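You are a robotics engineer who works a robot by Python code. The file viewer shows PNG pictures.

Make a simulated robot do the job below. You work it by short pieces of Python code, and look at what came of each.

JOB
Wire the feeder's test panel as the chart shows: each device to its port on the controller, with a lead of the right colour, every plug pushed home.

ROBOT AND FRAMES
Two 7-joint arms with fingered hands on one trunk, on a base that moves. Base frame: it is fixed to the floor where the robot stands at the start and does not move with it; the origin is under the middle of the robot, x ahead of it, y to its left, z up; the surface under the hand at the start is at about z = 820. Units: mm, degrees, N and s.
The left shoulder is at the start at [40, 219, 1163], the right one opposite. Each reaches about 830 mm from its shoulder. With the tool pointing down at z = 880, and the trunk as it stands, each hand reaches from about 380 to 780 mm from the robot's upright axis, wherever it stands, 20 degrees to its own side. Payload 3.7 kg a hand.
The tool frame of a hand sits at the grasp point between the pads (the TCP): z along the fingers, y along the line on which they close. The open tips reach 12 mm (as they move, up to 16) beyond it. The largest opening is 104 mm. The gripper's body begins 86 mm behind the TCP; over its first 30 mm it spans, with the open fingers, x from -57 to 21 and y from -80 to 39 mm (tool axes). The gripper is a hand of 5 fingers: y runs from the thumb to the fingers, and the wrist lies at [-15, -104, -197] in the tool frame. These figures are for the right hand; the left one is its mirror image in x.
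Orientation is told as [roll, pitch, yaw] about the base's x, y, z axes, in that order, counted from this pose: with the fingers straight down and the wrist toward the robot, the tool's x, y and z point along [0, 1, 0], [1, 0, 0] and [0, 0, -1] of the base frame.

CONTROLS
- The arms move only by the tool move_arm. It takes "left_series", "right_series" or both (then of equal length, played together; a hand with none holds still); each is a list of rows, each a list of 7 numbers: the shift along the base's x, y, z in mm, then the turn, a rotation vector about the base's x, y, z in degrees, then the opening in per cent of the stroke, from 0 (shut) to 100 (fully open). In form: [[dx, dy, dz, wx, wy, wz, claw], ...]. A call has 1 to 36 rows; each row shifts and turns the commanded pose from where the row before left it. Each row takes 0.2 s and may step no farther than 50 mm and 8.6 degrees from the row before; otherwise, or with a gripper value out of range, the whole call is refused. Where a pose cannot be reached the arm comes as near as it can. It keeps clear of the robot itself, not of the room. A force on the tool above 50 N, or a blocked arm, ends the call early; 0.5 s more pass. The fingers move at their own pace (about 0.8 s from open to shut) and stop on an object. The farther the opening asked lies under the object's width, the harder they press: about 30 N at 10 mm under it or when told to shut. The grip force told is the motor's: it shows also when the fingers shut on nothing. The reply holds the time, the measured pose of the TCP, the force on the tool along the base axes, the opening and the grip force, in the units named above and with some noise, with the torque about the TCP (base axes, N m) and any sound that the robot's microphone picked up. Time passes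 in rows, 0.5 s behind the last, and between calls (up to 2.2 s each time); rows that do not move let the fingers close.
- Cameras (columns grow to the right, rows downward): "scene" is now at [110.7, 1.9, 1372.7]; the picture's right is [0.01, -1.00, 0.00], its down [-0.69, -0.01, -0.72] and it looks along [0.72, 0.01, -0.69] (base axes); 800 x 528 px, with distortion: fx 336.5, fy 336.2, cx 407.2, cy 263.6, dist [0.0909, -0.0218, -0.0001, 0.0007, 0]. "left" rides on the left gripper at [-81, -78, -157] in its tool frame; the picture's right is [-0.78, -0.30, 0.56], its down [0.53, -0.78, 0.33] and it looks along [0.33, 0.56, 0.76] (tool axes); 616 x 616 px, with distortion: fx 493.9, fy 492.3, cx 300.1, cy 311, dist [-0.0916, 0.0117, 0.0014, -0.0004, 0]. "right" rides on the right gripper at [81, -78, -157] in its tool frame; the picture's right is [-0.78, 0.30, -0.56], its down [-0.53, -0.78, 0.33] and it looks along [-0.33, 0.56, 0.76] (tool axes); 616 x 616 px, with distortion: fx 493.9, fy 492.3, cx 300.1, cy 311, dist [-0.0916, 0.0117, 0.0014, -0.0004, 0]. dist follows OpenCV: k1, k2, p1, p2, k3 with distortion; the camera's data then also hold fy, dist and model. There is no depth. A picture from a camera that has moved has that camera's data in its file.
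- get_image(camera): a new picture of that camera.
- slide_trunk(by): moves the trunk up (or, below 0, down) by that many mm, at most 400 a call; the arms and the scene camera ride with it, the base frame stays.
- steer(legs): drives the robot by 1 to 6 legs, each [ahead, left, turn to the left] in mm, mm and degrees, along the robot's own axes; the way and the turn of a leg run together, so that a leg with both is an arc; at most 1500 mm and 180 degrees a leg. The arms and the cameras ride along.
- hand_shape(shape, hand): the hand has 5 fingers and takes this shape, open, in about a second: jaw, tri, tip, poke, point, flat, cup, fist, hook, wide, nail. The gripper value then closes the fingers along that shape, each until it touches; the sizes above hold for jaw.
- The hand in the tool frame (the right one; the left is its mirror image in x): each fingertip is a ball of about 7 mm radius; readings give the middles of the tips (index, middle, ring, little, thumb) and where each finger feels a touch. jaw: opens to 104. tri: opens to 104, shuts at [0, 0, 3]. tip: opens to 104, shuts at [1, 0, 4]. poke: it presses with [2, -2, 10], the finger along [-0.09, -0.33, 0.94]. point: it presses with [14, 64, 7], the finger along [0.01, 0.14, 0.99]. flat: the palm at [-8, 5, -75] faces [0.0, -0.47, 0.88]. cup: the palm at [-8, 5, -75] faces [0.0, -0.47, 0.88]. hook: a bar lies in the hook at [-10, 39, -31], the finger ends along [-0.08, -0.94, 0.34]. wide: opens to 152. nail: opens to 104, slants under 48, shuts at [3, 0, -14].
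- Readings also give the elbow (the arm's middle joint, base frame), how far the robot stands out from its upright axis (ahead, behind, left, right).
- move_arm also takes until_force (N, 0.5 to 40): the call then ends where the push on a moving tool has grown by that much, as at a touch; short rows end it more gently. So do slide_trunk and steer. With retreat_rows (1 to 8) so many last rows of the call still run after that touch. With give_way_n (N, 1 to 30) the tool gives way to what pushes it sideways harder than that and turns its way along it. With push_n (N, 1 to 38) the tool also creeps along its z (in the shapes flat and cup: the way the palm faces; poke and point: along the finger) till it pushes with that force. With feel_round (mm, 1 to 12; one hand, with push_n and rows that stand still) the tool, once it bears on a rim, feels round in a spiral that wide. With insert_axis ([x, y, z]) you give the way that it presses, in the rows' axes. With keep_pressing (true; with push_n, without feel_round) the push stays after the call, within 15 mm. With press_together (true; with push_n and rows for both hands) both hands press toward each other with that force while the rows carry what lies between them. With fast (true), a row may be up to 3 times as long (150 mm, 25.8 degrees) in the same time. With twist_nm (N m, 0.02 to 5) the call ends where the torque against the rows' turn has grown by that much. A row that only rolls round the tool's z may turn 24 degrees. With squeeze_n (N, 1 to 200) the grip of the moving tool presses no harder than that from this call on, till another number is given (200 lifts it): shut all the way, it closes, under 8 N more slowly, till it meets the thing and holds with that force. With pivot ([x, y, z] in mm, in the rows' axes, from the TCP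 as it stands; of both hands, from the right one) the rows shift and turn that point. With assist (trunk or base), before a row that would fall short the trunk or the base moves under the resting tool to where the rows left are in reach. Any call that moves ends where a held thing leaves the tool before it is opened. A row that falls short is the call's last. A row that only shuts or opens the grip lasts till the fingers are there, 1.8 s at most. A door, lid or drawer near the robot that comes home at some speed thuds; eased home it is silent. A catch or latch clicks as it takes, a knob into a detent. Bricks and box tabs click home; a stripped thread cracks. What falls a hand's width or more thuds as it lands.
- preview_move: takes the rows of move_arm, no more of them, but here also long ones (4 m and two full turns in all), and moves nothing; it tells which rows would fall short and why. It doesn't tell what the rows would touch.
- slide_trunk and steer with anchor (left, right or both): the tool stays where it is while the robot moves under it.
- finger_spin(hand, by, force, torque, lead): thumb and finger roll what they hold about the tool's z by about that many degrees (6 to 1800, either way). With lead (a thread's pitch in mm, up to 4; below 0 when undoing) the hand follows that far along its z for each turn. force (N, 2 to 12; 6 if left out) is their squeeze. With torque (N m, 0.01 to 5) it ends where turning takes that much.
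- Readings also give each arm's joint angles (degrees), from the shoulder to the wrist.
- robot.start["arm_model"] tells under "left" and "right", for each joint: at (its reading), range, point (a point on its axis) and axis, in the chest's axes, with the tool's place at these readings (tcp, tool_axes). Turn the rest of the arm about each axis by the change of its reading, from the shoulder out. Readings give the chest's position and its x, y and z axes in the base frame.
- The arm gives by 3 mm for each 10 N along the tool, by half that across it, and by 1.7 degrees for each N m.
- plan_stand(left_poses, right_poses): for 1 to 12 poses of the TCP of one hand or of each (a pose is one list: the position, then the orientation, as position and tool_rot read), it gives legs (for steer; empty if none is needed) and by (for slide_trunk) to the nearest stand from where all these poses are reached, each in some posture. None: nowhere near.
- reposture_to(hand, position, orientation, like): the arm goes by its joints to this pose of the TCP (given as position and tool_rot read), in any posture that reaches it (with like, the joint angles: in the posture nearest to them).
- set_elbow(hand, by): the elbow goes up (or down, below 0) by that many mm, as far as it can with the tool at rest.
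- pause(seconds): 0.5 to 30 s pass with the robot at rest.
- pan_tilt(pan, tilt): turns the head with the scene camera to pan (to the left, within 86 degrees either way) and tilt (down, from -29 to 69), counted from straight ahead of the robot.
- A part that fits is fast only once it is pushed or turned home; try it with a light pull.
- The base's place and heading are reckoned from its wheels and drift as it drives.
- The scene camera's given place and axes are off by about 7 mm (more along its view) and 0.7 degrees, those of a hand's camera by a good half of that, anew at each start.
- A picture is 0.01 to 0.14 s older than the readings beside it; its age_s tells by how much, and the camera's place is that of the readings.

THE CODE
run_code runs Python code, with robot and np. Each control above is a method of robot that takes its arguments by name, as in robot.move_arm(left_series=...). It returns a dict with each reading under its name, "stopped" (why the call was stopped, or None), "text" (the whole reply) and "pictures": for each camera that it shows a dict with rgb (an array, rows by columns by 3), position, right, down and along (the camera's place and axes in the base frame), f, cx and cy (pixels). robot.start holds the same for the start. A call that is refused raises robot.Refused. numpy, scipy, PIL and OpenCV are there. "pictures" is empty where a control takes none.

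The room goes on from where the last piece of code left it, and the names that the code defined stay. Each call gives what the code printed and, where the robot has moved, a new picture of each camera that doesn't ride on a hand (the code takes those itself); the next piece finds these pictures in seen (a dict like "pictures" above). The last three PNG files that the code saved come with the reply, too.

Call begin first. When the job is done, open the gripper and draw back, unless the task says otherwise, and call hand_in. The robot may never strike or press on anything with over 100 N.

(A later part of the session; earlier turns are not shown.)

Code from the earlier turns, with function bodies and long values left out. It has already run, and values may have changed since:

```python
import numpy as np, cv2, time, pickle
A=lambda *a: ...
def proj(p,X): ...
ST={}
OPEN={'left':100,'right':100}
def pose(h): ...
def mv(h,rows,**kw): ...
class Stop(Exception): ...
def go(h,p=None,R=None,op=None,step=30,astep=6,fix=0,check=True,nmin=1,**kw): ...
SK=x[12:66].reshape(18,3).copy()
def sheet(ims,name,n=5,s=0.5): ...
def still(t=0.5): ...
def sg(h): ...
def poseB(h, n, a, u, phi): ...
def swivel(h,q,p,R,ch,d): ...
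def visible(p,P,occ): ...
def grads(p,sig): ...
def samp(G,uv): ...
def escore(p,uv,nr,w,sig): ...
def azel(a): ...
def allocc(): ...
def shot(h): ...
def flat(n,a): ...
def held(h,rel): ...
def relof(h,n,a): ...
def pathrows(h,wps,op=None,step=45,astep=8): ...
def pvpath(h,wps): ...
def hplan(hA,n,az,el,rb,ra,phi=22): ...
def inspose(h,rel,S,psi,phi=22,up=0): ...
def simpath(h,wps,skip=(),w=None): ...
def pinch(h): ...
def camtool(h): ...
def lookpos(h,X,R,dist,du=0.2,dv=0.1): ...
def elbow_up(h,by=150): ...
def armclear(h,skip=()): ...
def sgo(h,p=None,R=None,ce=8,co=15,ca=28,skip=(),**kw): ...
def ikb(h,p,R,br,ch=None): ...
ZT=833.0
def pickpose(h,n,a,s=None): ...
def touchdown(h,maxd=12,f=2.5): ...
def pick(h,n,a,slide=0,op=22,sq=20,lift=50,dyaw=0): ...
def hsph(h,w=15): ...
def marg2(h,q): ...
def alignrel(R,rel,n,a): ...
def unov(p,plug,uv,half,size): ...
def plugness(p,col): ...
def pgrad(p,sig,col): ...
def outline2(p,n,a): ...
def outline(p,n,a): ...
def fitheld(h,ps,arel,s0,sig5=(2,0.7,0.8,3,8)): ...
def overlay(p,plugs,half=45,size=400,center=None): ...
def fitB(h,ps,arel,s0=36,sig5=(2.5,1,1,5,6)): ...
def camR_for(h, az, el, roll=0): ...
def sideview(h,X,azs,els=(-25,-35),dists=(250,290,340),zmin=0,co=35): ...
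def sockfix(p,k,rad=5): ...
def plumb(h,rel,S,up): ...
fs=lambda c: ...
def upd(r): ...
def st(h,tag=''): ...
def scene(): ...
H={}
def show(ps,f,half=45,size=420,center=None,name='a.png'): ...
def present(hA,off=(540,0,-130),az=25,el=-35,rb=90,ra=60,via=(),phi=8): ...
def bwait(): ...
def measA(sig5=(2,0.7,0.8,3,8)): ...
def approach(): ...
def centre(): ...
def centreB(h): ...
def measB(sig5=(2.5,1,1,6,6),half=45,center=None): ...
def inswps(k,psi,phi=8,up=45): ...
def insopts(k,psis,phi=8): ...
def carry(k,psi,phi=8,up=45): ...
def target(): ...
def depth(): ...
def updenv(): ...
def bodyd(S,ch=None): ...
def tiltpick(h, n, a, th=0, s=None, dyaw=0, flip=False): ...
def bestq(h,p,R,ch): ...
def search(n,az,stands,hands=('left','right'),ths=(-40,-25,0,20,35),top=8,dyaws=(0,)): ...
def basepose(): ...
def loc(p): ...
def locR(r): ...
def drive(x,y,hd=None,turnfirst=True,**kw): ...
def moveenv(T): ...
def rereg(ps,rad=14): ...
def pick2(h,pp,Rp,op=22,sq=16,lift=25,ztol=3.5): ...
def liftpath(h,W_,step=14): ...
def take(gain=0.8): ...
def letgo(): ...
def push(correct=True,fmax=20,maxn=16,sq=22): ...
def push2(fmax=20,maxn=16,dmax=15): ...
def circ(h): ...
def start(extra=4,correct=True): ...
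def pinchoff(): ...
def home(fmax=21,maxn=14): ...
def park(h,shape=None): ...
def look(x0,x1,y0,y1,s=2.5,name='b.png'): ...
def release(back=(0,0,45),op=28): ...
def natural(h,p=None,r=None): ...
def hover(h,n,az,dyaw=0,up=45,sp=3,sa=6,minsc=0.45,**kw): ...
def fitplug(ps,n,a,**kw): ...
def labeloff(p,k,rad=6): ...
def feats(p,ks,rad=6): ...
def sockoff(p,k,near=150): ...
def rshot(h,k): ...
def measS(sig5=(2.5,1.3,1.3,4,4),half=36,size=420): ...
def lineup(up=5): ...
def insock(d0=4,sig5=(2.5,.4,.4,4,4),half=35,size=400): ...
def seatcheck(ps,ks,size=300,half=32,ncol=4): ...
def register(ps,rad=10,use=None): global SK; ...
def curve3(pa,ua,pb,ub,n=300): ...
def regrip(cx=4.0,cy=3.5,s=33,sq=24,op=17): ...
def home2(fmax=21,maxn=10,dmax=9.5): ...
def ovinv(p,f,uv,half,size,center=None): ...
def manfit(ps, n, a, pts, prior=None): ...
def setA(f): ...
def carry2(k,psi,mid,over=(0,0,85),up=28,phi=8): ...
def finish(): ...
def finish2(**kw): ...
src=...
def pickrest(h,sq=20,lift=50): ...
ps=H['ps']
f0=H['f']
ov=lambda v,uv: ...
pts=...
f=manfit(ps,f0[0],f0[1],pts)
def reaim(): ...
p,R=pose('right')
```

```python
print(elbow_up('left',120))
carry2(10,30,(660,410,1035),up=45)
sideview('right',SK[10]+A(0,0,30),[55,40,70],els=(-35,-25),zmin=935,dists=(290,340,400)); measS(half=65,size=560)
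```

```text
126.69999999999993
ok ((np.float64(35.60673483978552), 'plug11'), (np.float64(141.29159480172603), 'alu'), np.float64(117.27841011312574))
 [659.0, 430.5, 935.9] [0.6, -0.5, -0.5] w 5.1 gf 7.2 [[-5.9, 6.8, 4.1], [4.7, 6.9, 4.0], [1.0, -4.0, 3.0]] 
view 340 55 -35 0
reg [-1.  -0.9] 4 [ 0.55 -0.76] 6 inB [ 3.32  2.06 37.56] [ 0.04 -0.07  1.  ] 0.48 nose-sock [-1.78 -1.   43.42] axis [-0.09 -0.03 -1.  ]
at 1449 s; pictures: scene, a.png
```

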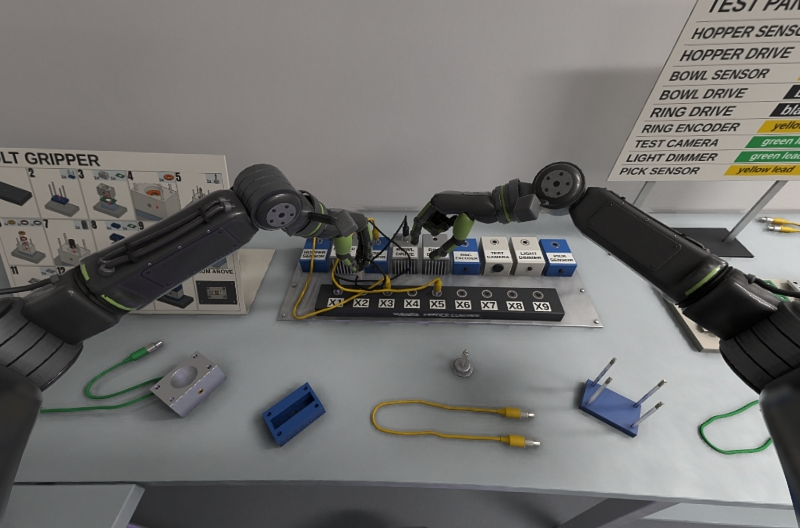

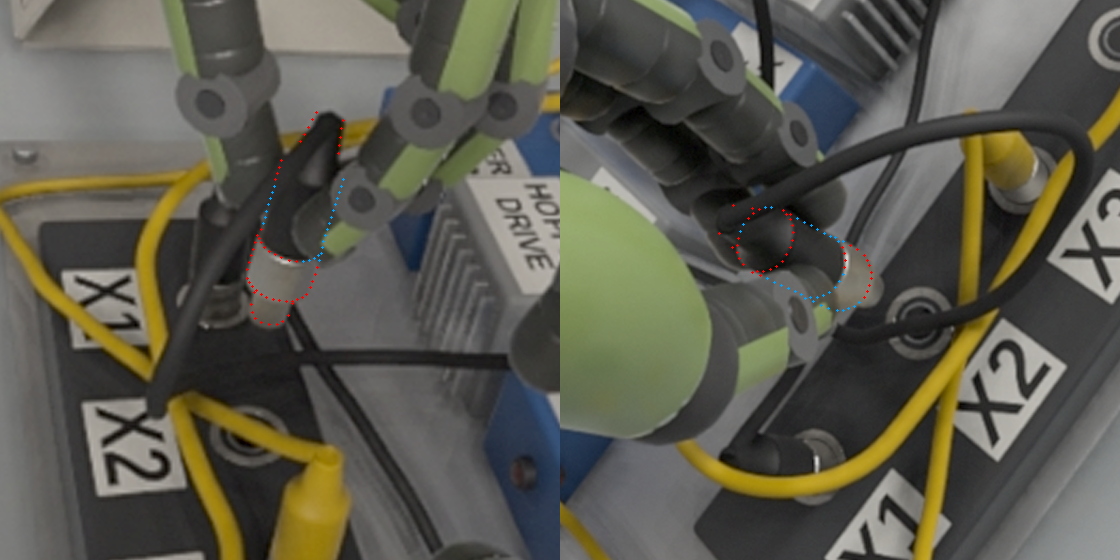

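```python
ps=H['ps']; f0=(H['f'][0]-ps[1]['o'],H['f'][1]); cen=SK[10]+A(0,0,max(15,H['err'][2]+10))
ov=lambda v,uv: ovinv(ps[v],f0,uv,65,560,center=cen)
uR=[ov(0,u) for u in[(500,362),(400,358),(310,356),(270,360),(210,372),(170,392),(156,410),(175,345),(215,260),(280,178)]]
uL=[ov(1,(u[0]-560,u[1])) for u in[(830,332),(860,337),(920,326),(990,303),(1040,262),(1075,200),(1083,150),(1040,125),(960,126),(880,148),(800,185)]]
C=curve3(ps[1],uL,ps[0],uR); print((C[:,:3]-SK[10]).round(0),C[:,3].round(1))
uR2=[ov(0,u) for u in[(320,458),(260,432),(190,403),(140,365),(50,285)]]; uL2=[ov(1,(u[0]-560,u[1])) for u in[(972,130),(970,230),(966,320),(950,400),(938,500)]]
C2=curve3(ps[1],uL2,ps[0],uR2); print((C2[:,:3]-SK[10]).round(0),C2[:,3].round(1))
```

```text
[[ 16.  16.  10.]
 [  6.  12.  15.]
 [-11.  -1.  26.]
 [-28. -16.  40.]
 [-34. -29.  45.]
 [-38. -43.  60.]
 [-38. -51.  72.]
 [-35. -47.  90.]
 [-12. -43.  71.]
 [  9. -31.  57.]
 [ 36. -13.  35.]] [0.1 0.3 0.3 0.1 1.3 1.3 0.2 0.5 0.4 0.5 0.5]
[[ -2. -47.  45.]
 [-12. -27.  34.]
 [-20.  -9.  24.]
 [-25.  10.  16.]
 [-37.  31.  16.]] [0.3 0.3 0.1 0.1 0.2]
at 1449 s; pictures: none, as the robot has not moved
```

```python
hB='left'; p,R=alignrel(pose(hB)[1],H['relB'],H['S']+A(7,-7,40),A(0,0,-1))
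go(hB,p,R,step=6,until_force=3); go(hB,p-A(0,0,32),R,step=5,until_force=3); st(hB); still(); measS(half=50,size=500)
```

```text
[663.3, 424.0, 900.5] [-0.7, 0.4, 0.1] w 4.7 gf 7.8 [[-5.9, 7.2, 4.3], [5.0, 7.1, 4.4], [1.2, -4.2, 3.3]] 
reg [-0.99 -0.92] 4 [ 0.13 -0.63] 4 inB [ 3.8   1.55 38.25] [ 0.07 -0.05  1.  ] 0.46 nose-sock [ 7.6  -7.01  8.07] axis [ 0.04  0.02 -1.  ]
at 1453 s; pictures: scene, a.png
```

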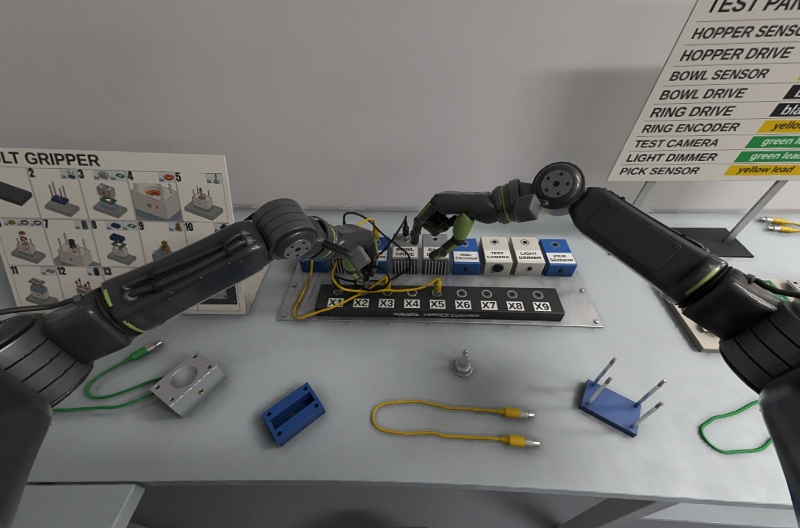

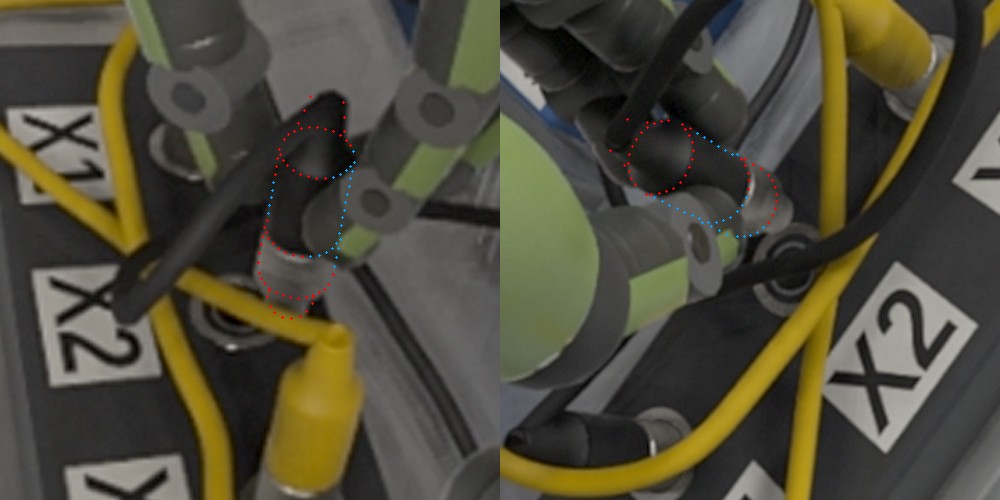

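```python
lineup(up=4)
```

```text
reg [-0.98 -0.87] 5 [-0.76 -0.13] 5 inB [ 5.37  0.6  37.98] [ 0.13 -0.05  0.99] 0.51 nose-sock [1.79 2.13 3.92] axis [ 0.04  0.06 -1.  ]
 [658.0, 432.1, 896.7] [-0.14, -0.05, -0.15] w 4.8 gf 7.0 [[-4.5, 7.5, 4.2], [5.8, 6.8, 4.0], [1.4, -5.2, 3.5]]
at 1454 s; pictures: scene, a.png
```

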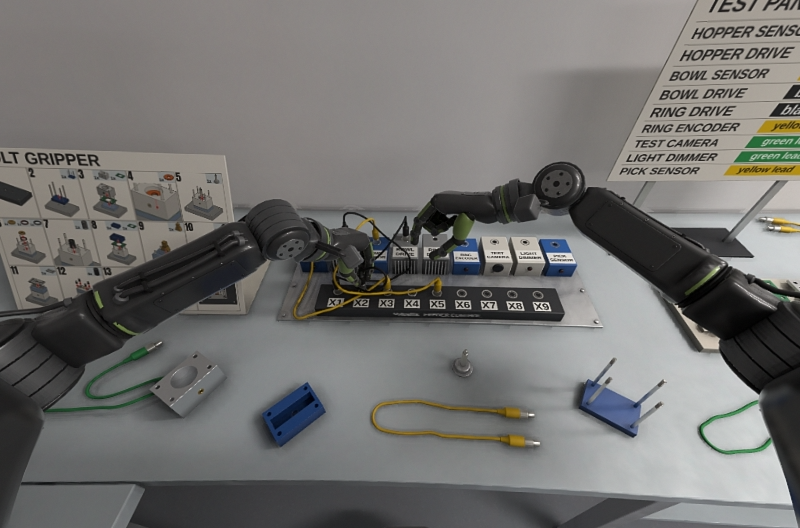

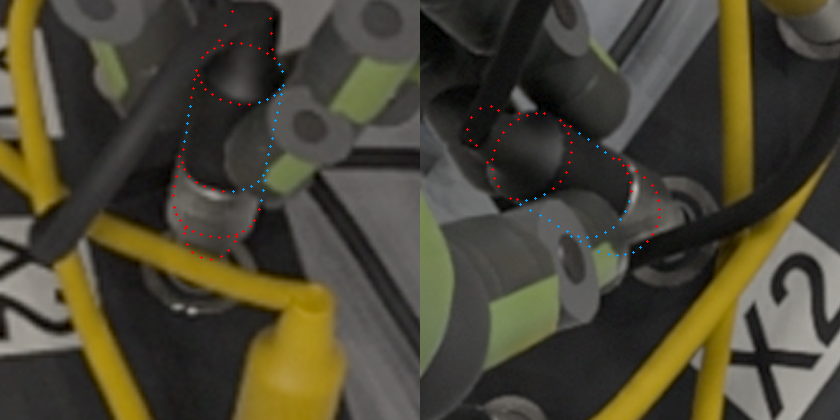

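```python
mv('left',[[-1.0,-1.3,0,0,0,0,OPEN['left']],[0,0,0,0,0,0,OPEN['left']]]); start(correct=False)
```

```text
-0.6:[-0.0, 0.5, 4.4] -0.2:[0.1, 0.5, 6.8] 0.9:[0.1, 1.3, 8.1]
 [657.6, 431.2, 891.9] [0.12, 1.28, 8.07] w 5.2 gf 7.8 [[-6.2, 6.2, 3.9], [5.7, 6.4, 3.0], [0.7, -4.4, 3.0]] 
in socket: depth 1.3 axis [-0.02 -0.01 -1.  ] 0.46 5 5
at 1458 s; pictures: scene, a.png
```

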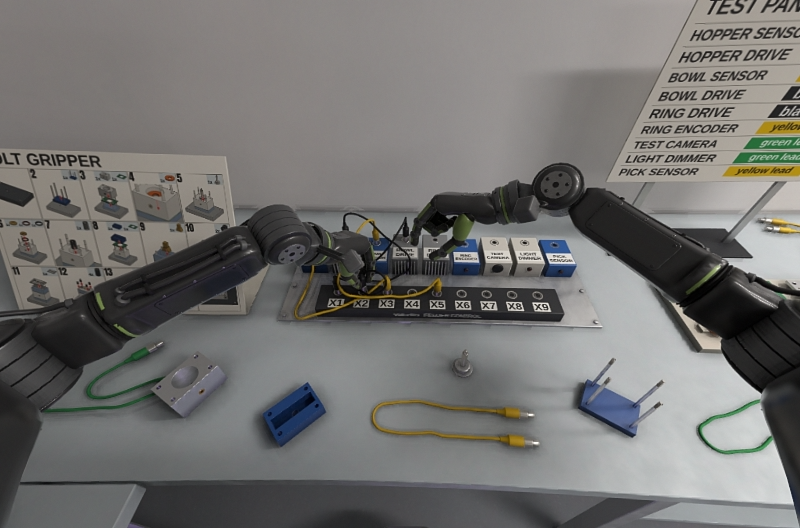

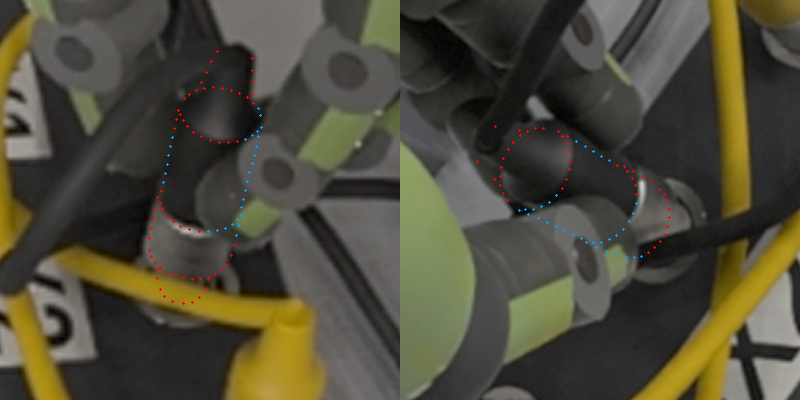

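```python
mv('left',[[0,0,2,0,0,0,OPEN['left']]]*4); still(); st('left'); measS(half=22,size=560); 
ps=H['ps']; raw=[]
for p in ps:
    uv=np.ravel(proj(p,SK[10]+A(0,0,10))); hw=22*p['f']/((SK[10]-p['position'])@p['along']); s=280/hw
    im=cv2.warpAffine(p['rgb'],A([[s,0,280-uv[0]*s],[0,s,280-uv[1]*s]]),(560,560),flags=cv2.INTER_CUBIC); im=(255*(im/255)**0.6).astype(np.uint8)
    for z,r,c in((0,4.7,(0,255,0)),(0,10,(0,255,0))):
        for t in np.linspace(0,6.28,24):
            q=(np.ravel(proj(p,SK[10]+A(r*np.cos(t),r*np.sin(t),z)))-uv)*s+280; cv2.circle(im,(int(q[0]),int(q[1])),1,c,-1)
    raw.append(im)
sheet(raw,'b.png',2,1)
```

```text
[656.0, 429.8, 895.1] [0.06, -0.1, -0.06] w 4.8 gf 6.7 [[-6.1, 5.9, 4.5], [6.2, 7.0, 3.8], [1.5, -5.9, 2.2]] 
reg [-0.99 -0.98] 5 [ 0.03 -0.22] 5 inB [ 6.64  1.19 37.57] [ 0.15 -0.04  0.99] 0.45 nose-sock [-0.09  0.74  2.64] axis [ 0.05  0.06 -1.  ]
at 1460 s; pictures: scene, a.png, b.png
```

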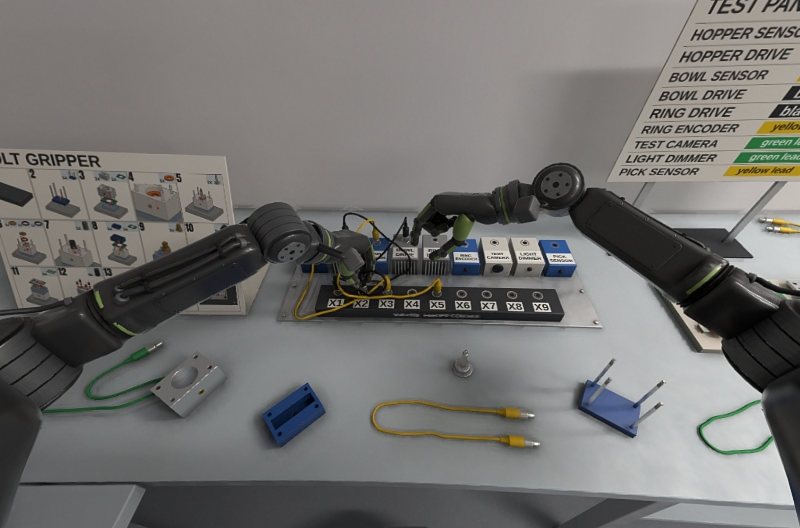

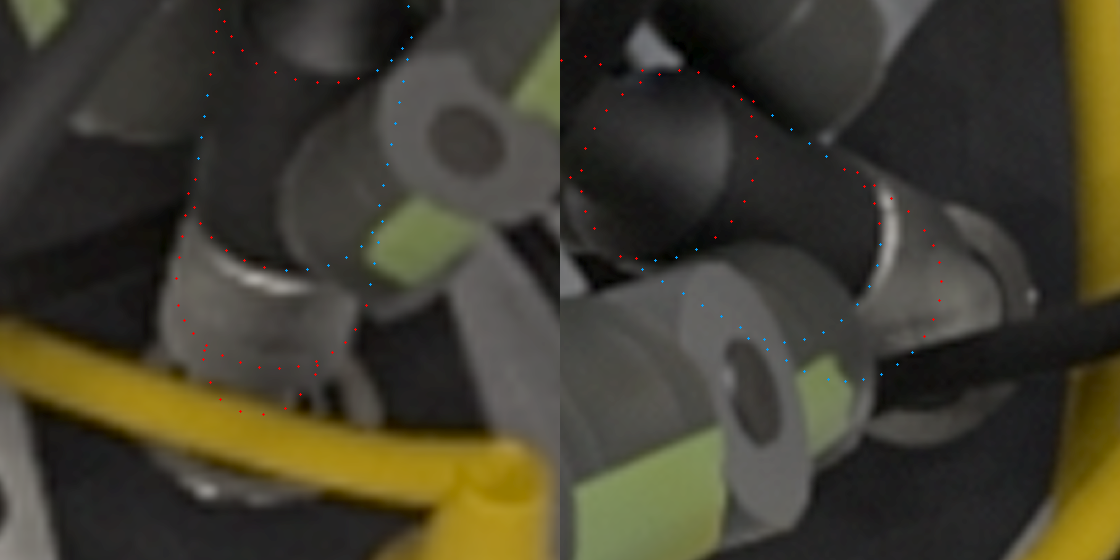

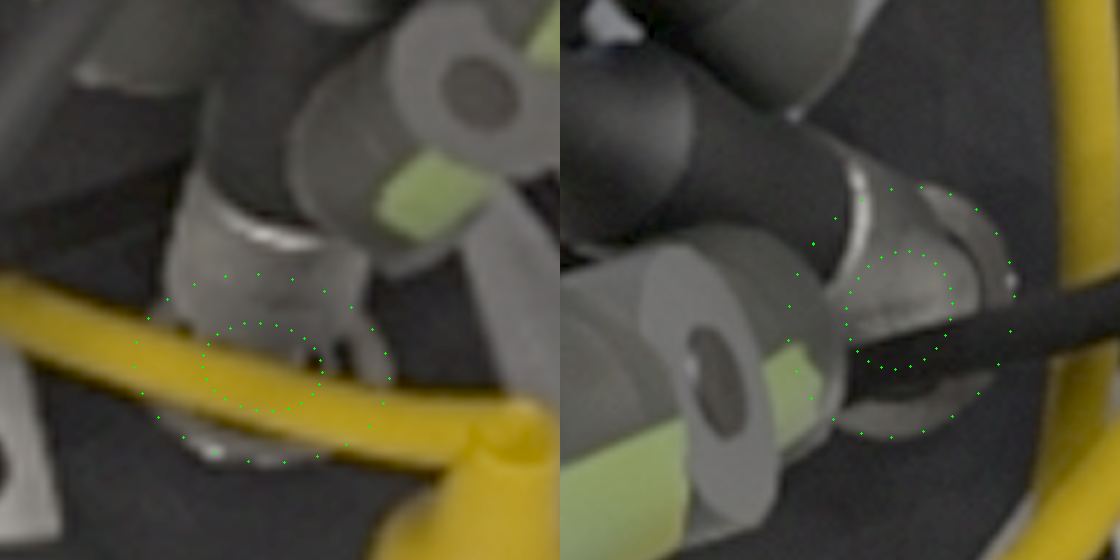

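```python
def bz(p,q,cen,half=22,size=560):
    uv=np.ravel(proj(p,cen)); hw=half*p['f']/((SK[H['k']]-p['position'])@p['along']); s=size/2/hw
    return (A(q)-size/2)/s+uv
cen=SK[10]+A(0,0,10)
pts=[(1,0.5,bz(ps[1],(364,292),cen)),(1,22.5,bz(ps[1],(218,215),cen)),(1,43.5,bz(ps[1],(48,118),cen)),(0,22.5,bz(ps[0],(280,188),cen)),(0,10.5,bz(ps[0],(260,292),cen)),(0,3,bz(ps[0],(244,345),cen))]
f=manfit(ps,SK[10]+A(0,0,3),A(0,0,-1),pts); print(f[0]-SK[10],f[1])
for p in ps: p['off']=np.zeros(3)
show(ps,f,32,560,center=SK[10]+A(0,0,22))
```

```text
res [ 0.5  0.3  0.3 -0.1  0.6  0.3  1.  -1.   0.2 -0.5 -0.1  0.5]
[-3.05 -2.56  2.01] [-0.06  0.   -1.  ]
at 1460 s; pictures: a.png
```

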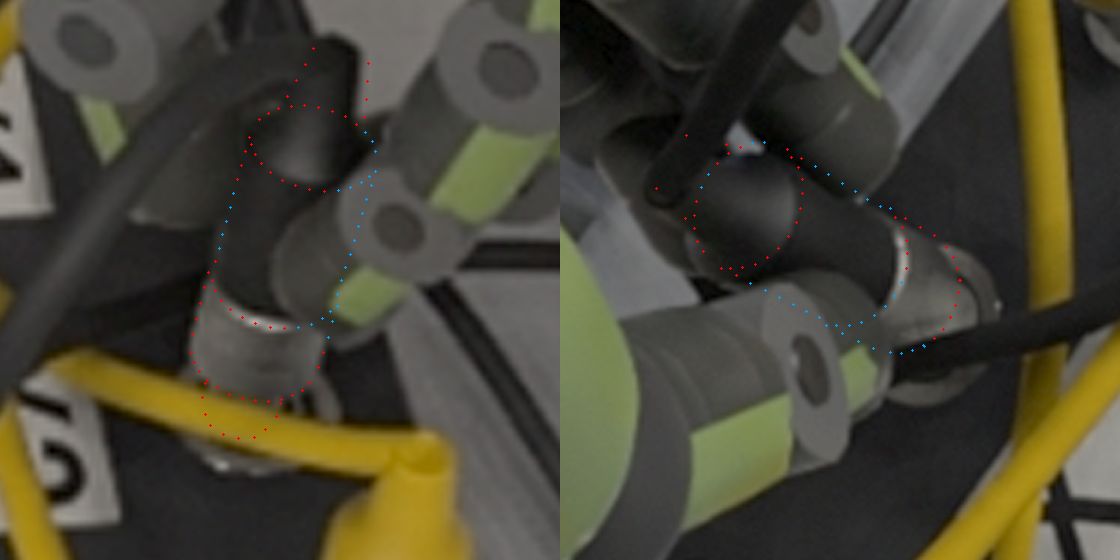

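```python
H['relB']=relof('left',f[0]+ps[1]['o'],f[1]); H['aB']=H['relB'][1]
op=OPEN['left']; mv('left',[[1.2,1.0,0,0,0,0,op]]*2+[[0,0,0,0,0,0,op]]); start(correct=False)
```

```text
3.1:[0.8, 0.1, 1.7] 2.0:[-0.2, 0.2, 3.6] 3.9:[-0.0, 0.8, 4.6] 6.0:[-0.0, 0.2, 5.9] 5.5:[-0.2, 0.2, 8.2]
 [660.2, 432.7, 887.6] [-0.17, 0.23, 8.25] w 4.8 gf 6.8 [[-5.5, 7.0, 4.5], [5.9, 7.5, 2.0], [1.8, -4.5, 2.4]] 
in socket: depth 3.8 axis [-0.08 -0.06 -0.99] 0.5 5 5
at 1466 s; pictures: scene, a.png
```

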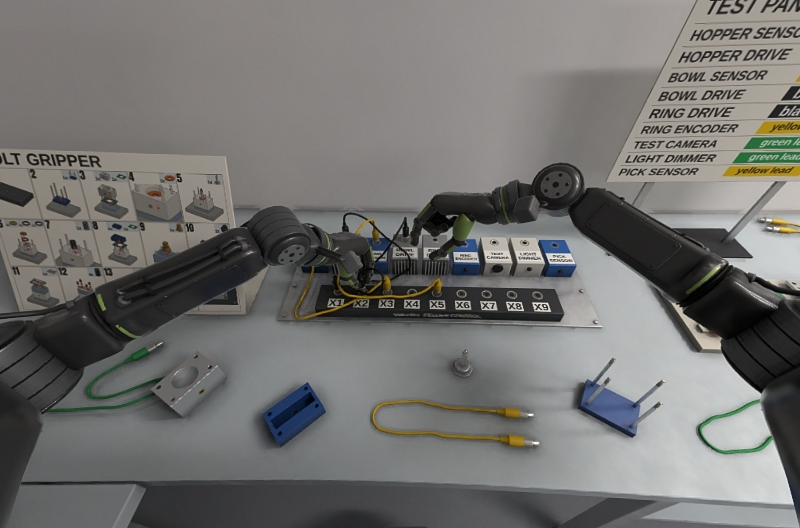

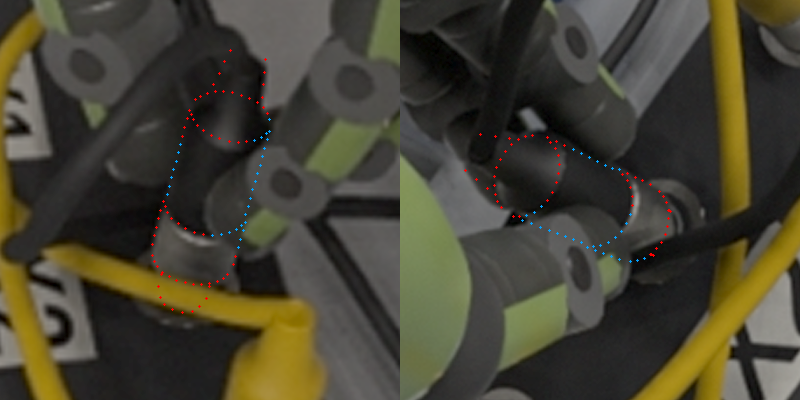

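```python
ok=finish2()
```

```text
in socket: depth 4.0 axis [-0.09 -0.03 -1.  ] 0.54 5 5
shut [660.7, 435.4, 881.8] [-0.26, -0.1, 0.19] w 3.3 gf 21.9 [[-7.0, 12.1, 3.8], [4.0, 2.5, -0.3], [-0.1, -1.0, 2.7]] 
in socket: depth 3.5 axis [-0.13 -0.03 -0.99] 0.4 5 5
upright [656.8, 435.9, 883.3] [-0.39, 0.36, 0.06] w 0.7 gf 17.1 [[-8.1, 13.0, 4.4], [3.8, 2.1, 2.1], [0.5, 0.3, 3.2]] 
in socket: depth 3.4 axis [-0.02  0.04 -1.  ] 0.32 5 5
pinch [ 0.31 -2.17]
3.4:[0, 0, 0] g17 w1 5.3:[-2, 1, 2] g24 w0 3.7:[-3, 2, 8] g24 w0 4.1:[-3, 2, 13] g24 w0 4.4:[-4, 3, 16] g24 w0 4.5:[-4, 2, 17] g24 w0 4.8:[-4, 2, 20] g24 w0 5.9:[-4, 2, 22] g24 w0
 [656.0, 433.7, 880.7] [-3.56, 2.15, 22.06] w 0.0 gf 24.0 [[-9.4, 11.7, 3.7], [3.5, 4.0, -0.5], [0.2, 0.5, 2.6]] 
no snap
in socket: depth 3.7 axis [ 0.04 -0.04 -1.  ] 0.29 5 5
at 1480 s; pictures: scene, a.png
```

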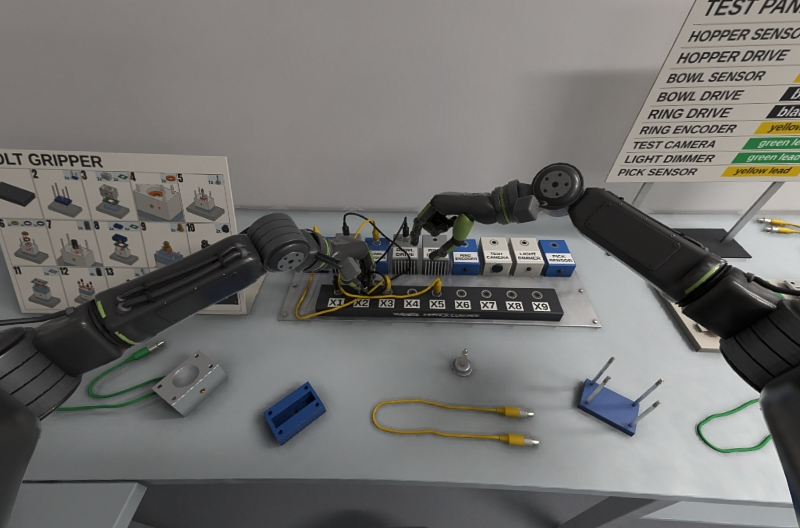

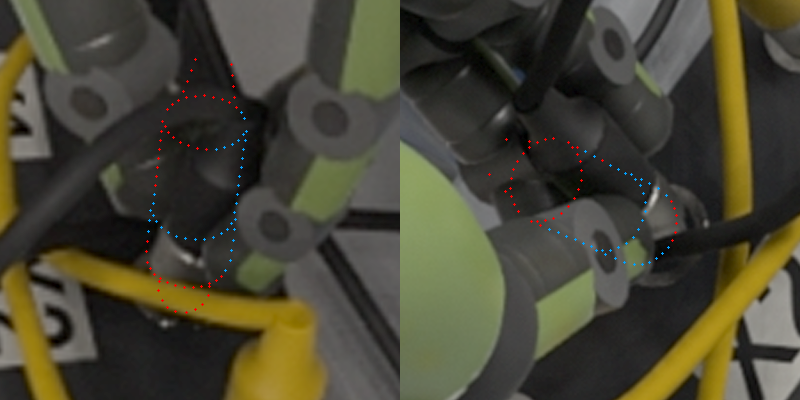

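```python
mv('left',[[0,0,1.2,0,0,0,0]]*6+[[0]*7]*2); st('left'); print(A(ST['left_fingertips'])[[0,1,4]])
def close2(half=32,size=560,dz=22,name='b.png'):
    k=H['k']; ps=[rshot(H['hA'],k),rshot(H['hB'],k)]; H['ps']=ps; raw=[]; H['cz']=(SK[k]+A(0,0,dz),half,size)
    for p in ps:
        p['off']=np.zeros(3); uv=np.ravel(proj(p,H['cz'][0])); hw=half*p['f']/((SK[k]-p['position'])@p['along']); s=size/2/hw
        im=cv2.warpAffine(p['rgb'],A([[s,0,size/2-uv[0]*s],[0,s,size/2-uv[1]*s]]),(size,size),flags=cv2.INTER_CUBIC); im=(255*(im/255)**0.55).astype(np.uint8)
        for P in [A(r*np.cos(t),r*np.sin(t),0) for r in(4.7,10) for t in np.linspace(0,6.28,20)]+[A(0,0,z) for z in range(0,56,5)]:
            q=(np.ravel(proj(p,SK[k]+P))-uv)*s+size/2; cv2.circle(im,(int(q[0]),int(q[1])),1,(0,255,0),-1)
        raw.append(im)
    sheet(raw,name,2,1)
close2(half=36,dz=25)
```

```text
[655.0, 434.8, 882.7] [-1.85, 0.94, 11.98] w 0.0 gf 23.8 [[-8.4, 13.3, 5.9], [3.1, 3.7, -0.9], [-0.5, -0.5, 3.3]] 
[[-12.5  14.8   5.6]
 [  7.4  -1.6   0.3]
 [ -0.5  -4.2   2.4]]
at 1481 s; pictures: scene, b.png
```

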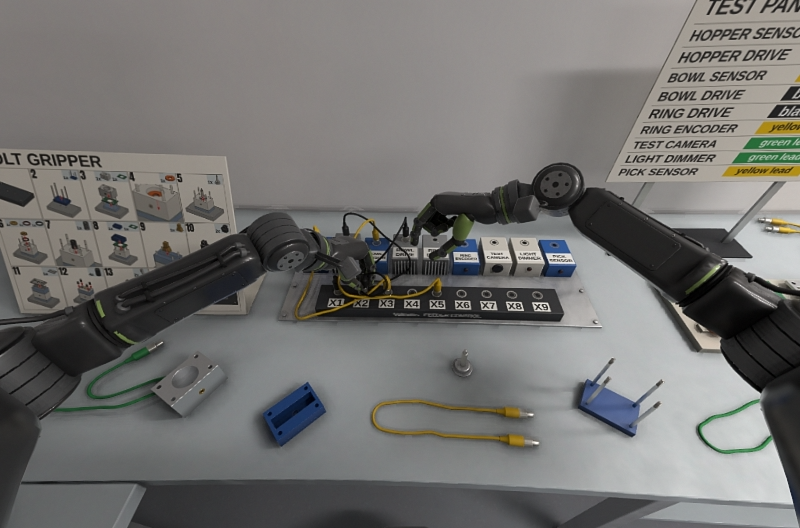

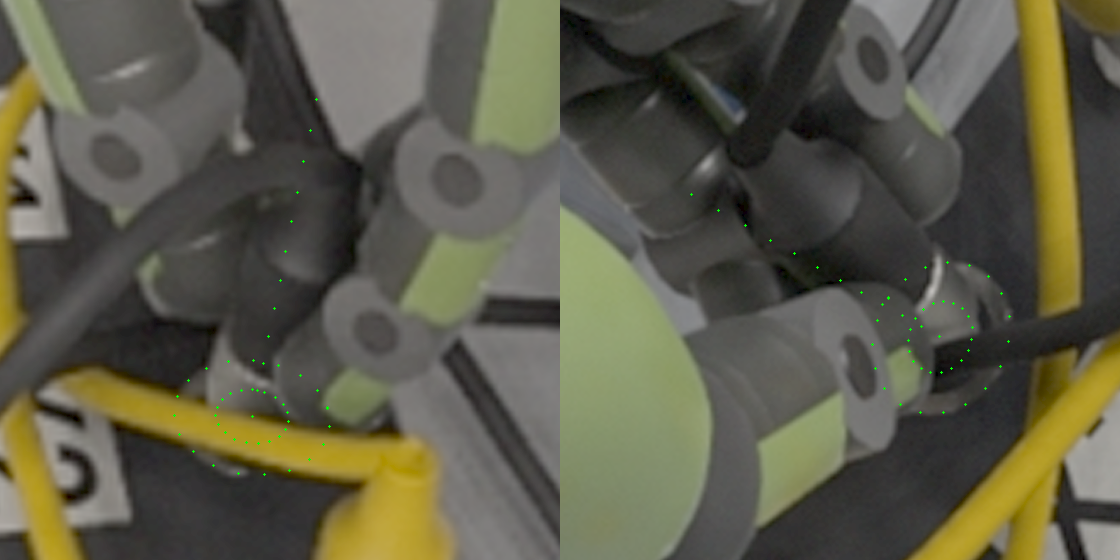

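```python
def mfit(pts,n0=None):
    ps=H['ps']; k=H['k']; cen,half,size=H['cz']
    P=[(v,s,bz(ps[v],(u-size*v,w),cen,half,size)) for v,s,u,w in pts]
    f=manfit(ps,SK[k]+A(0,0,-3) if n0 is None else n0,A(0,0,-1),P); print('nose',f[0]-SK[k],'axis',f[1]); show(ps,f,half,size,center=cen); return f
f=mfit([(0,57,335,172),(1,57,747,160),(1,43.5,805,195),(1,22.5,893,272),(0,43.5,310,235),(0,22.5,272,335)])
```

```text
res [-0.3 -1.  -0.  -1.4  0.3  0.8 -0.4  0.7 -0.1  0.2  0.4  1. ]
nose [-0.81 -0.71 -5.13] axis [-0.02  0.12 -0.99]
at 1481 s; pictures: a.png
```

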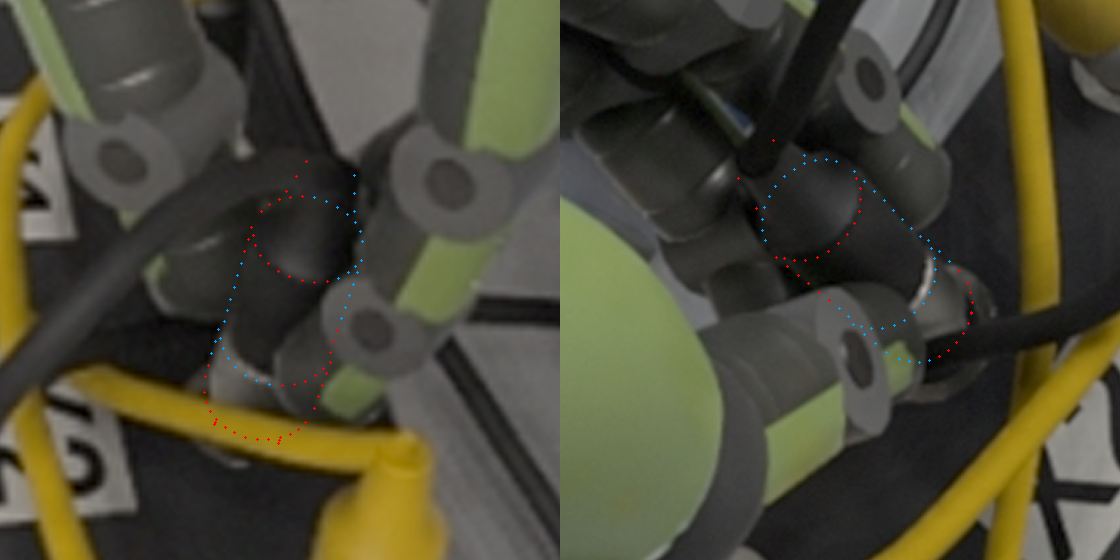

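```python
mv('left',[[-0.2,0.9,0.9,0,0,0,0]]*5+[[0]*7]*2); st('left'); close2(half=36,dz=25)
```

```text
[654.3, 436.5, 881.5] [0.27, -3.9, 4.17] w 0.0 gf 24.1 [[-9.4, 12.8, 5.5], [3.0, 4.9, 0.0], [0.6, 0.8, 2.4]]
at 1483 s; pictures: scene, b.png
```

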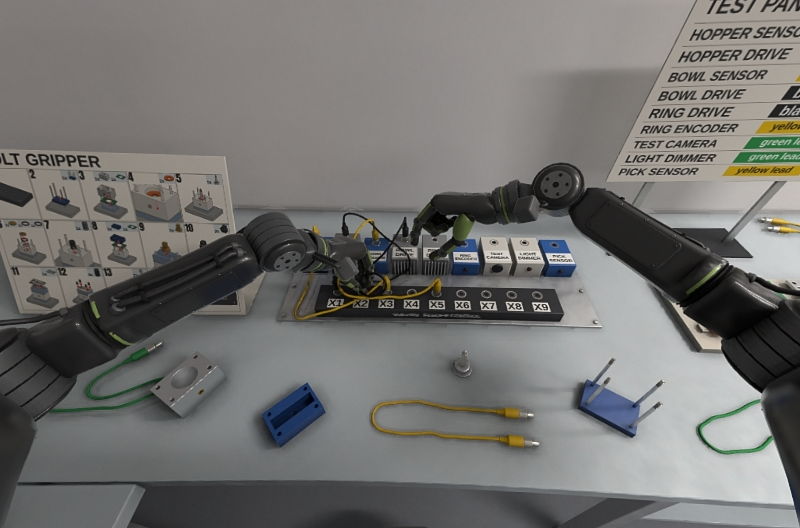

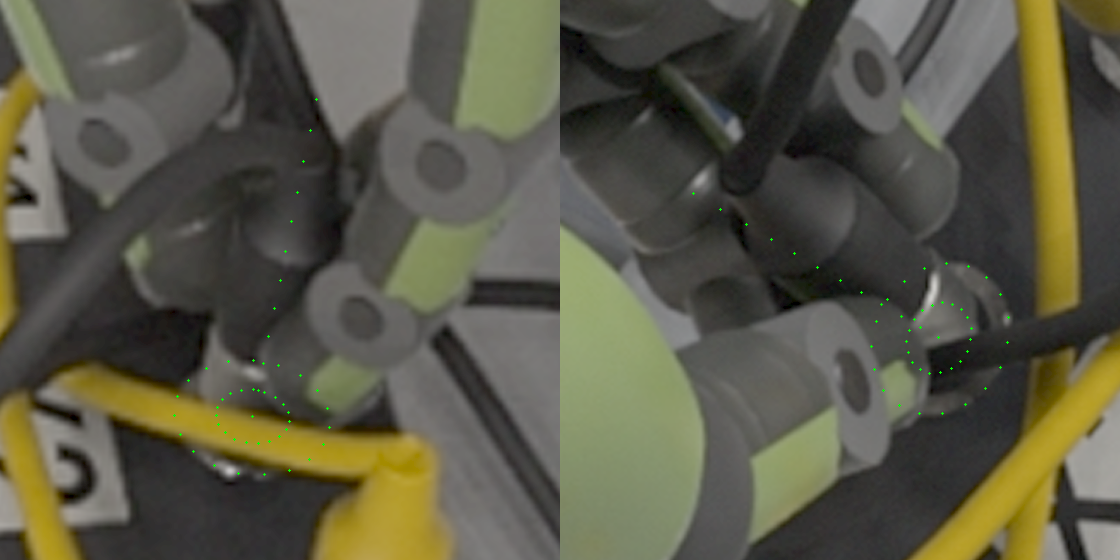

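```python
mv('left',[[0,-1.2,0,0,0,0,0],[0]*7]); mv('left',[[0,0,0,0,0,0,19]]*3); still(); st('left'); close2(half=36,dz=25)
```

```text
[654.7, 436.5, 881.5] [0.23, -0.2, -0.52] w 19.2 gf 0.1 []
at 1486 s; pictures: scene, b.png
```

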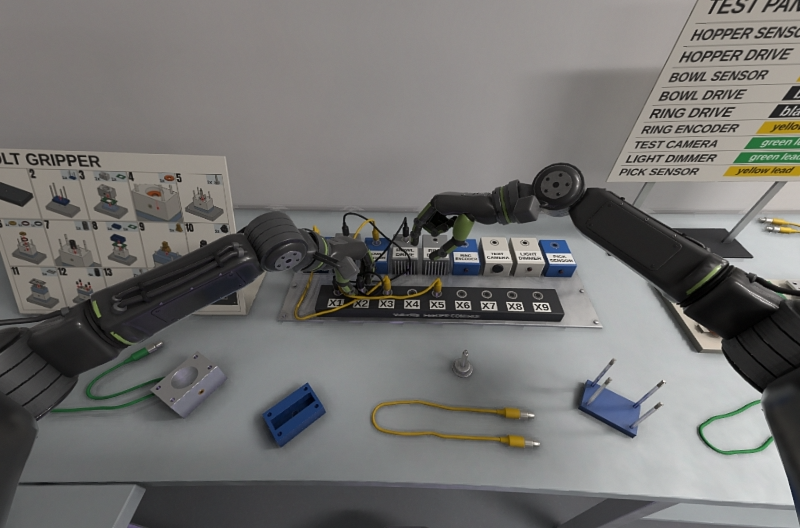

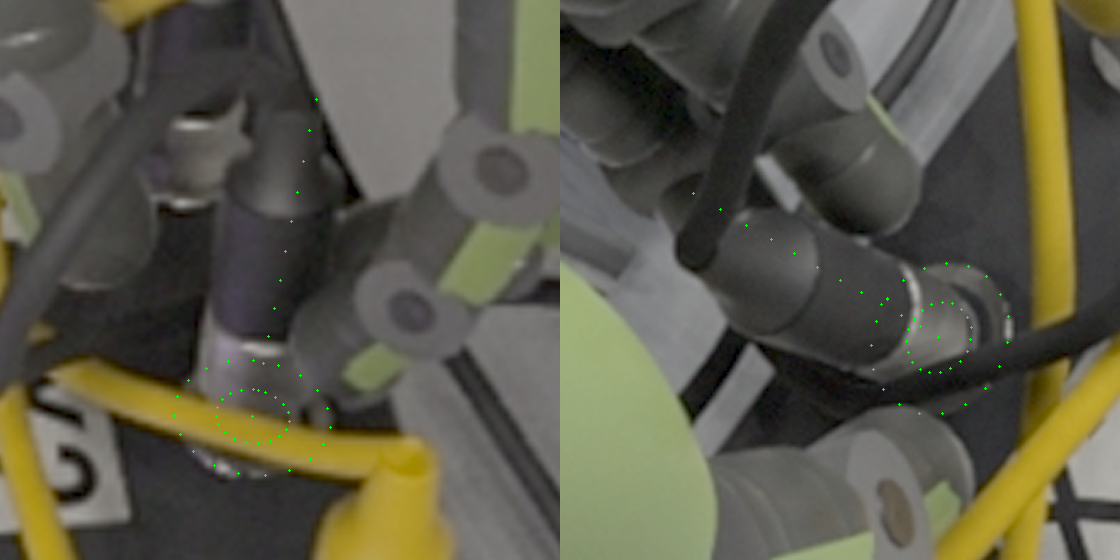

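```python
f=mfit([(0,57,277,118),(1,57,697,250),(1,43.5,765,270),(1,22.5,866,312),(0,43.5,272,190),(0,22.5,258,315)])
hB='left'; o=H['ps'][1]['o']; H['S']=SK[10]+o; H['d']=SK[10][2]-f[0][2]; H['ax']=f[1]
c=f[0]+o-f[1]*35; c[:2]=c[:2]*0.6+H['S'][:2]*0.4
p,R=pose(hB); tgt=c-R@A(3.5*sg(hB),3.0,3.5); print(tgt,p)
d=tgt-p; mv(hB,[[0,0,d[2]/3,0,0,0,19]]*3+[[d[0]/2,d[1]/2,0,0,0,0,19]]*2+[[0,0,0,0,0,0,19]]*2); st(hB); close2(half=36,dz=25)
```

```text
res [ 0.8 -1.7  1.  -0.3  1.2  0.7  0.2  0.4  0.4 -0.1  0.7  0. ]
nose [ 0.79  0.75 -5.62] axis [ 0.06 -0.05 -1.  ]
[658.51 437.28 886.92] [654.7 436.5 881.5]
 [658.2, 438.6, 882.9] [0.31, -1.07, -0.26] w 18.8 gf 0.1 [[-7.3, 10.8, 4.0]]
at 1487 s; pictures: scene, a.png, b.png
```

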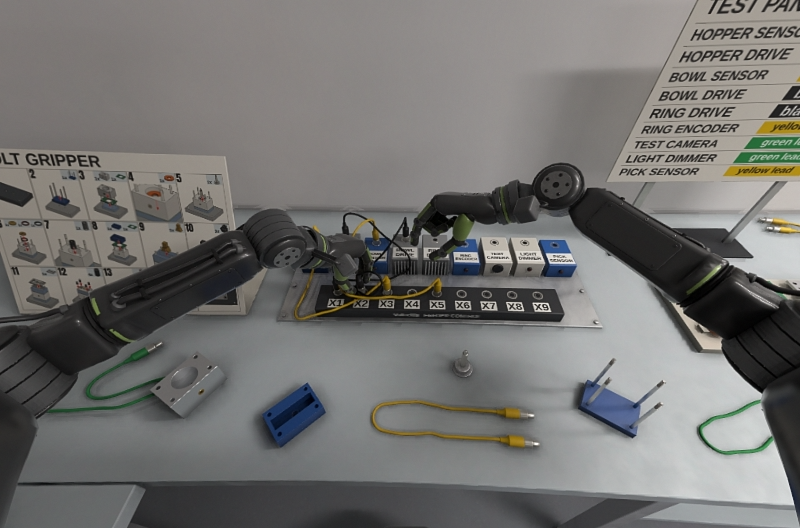

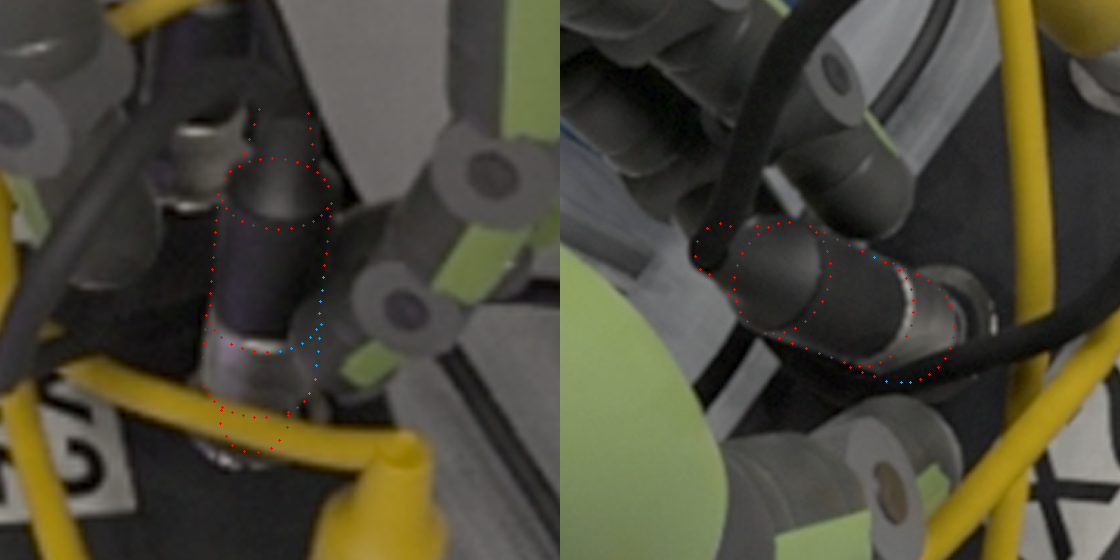

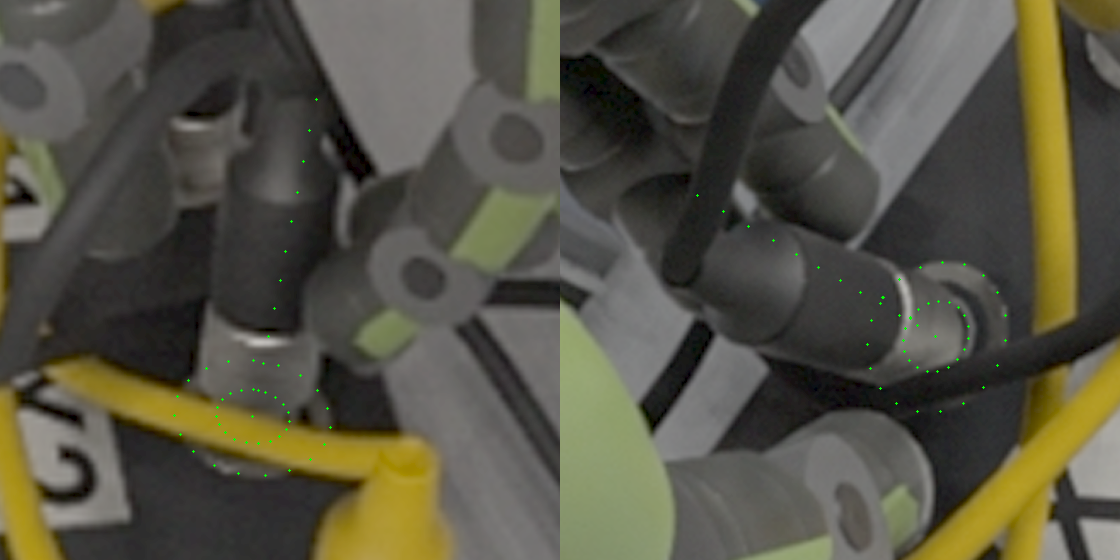

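```python
mv(hB,[[0,-1.3,1.5,0,0,0,19]]*2+[[0,0,1.5,0,0,0,19]]+[[0,0,0,0,0,0,19]]*2); st(hB)
mv(hB,[[0,0,0,0,0,0,0]]*3,squeeze_n=24); st(hB,'shut'); print(A(ST['left_fingertips'])[[0,1,4]]); close2(half=36,dz=25)
```

```text
[656.5, 437.5, 887.0] [0.04, -0.1, 0.11] w 18.5 gf 0.2 [] 
shut [656.5, 437.1, 886.7] [0.33, -0.55, 0.28] w 4.0 gf 17.0 [[-7.6, 11.1, 5.3], [4.3, 5.2, 3.1], [-1.3, -1.7, 2.3]] 
[[-9.6 13.1  4.9]
 [ 7.8  3.6  1. ]
 [-1.8 -6.8  2.2]]
at 1490 s; pictures: scene, b.png
```

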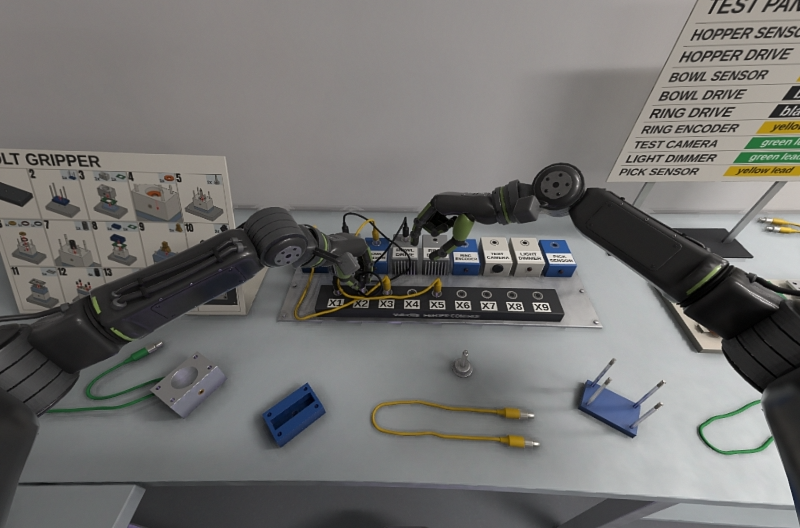

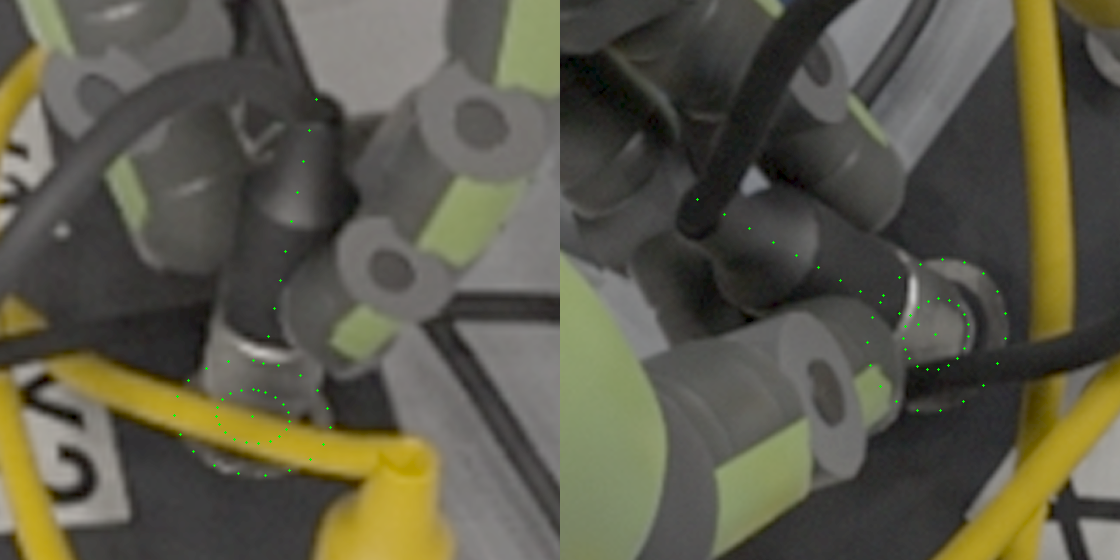

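```python
H['d']=4.8; ok=home2(dmax=11.5,maxn=12,fmax=19); close2(half=36,dz=25)
```

```text
4.8:[0, -1, 0] g17 w4 5.9:[-1, -1, 3] g24 w2 9.5:[-9, 1, 5] g24 w0 9.8:[-10, 2, 8] g24 w0 11.4:[-11, 2, 10] g24 w0 13.2:[-11, 4, 12] g24 w0
 [653.0, 439.0, 878.3] [-11.36, 3.69, 12.08] w 0.3 gf 23.6 [[-6.6, 16.3, -12.7], [0.2, 5.1, -0.4]] 
no snap
in socket: depth 3.2 axis [ 0.11 -0.1  -0.99] 0.18 5 5
at 1495 s; pictures: scene, a.png, b.png
```

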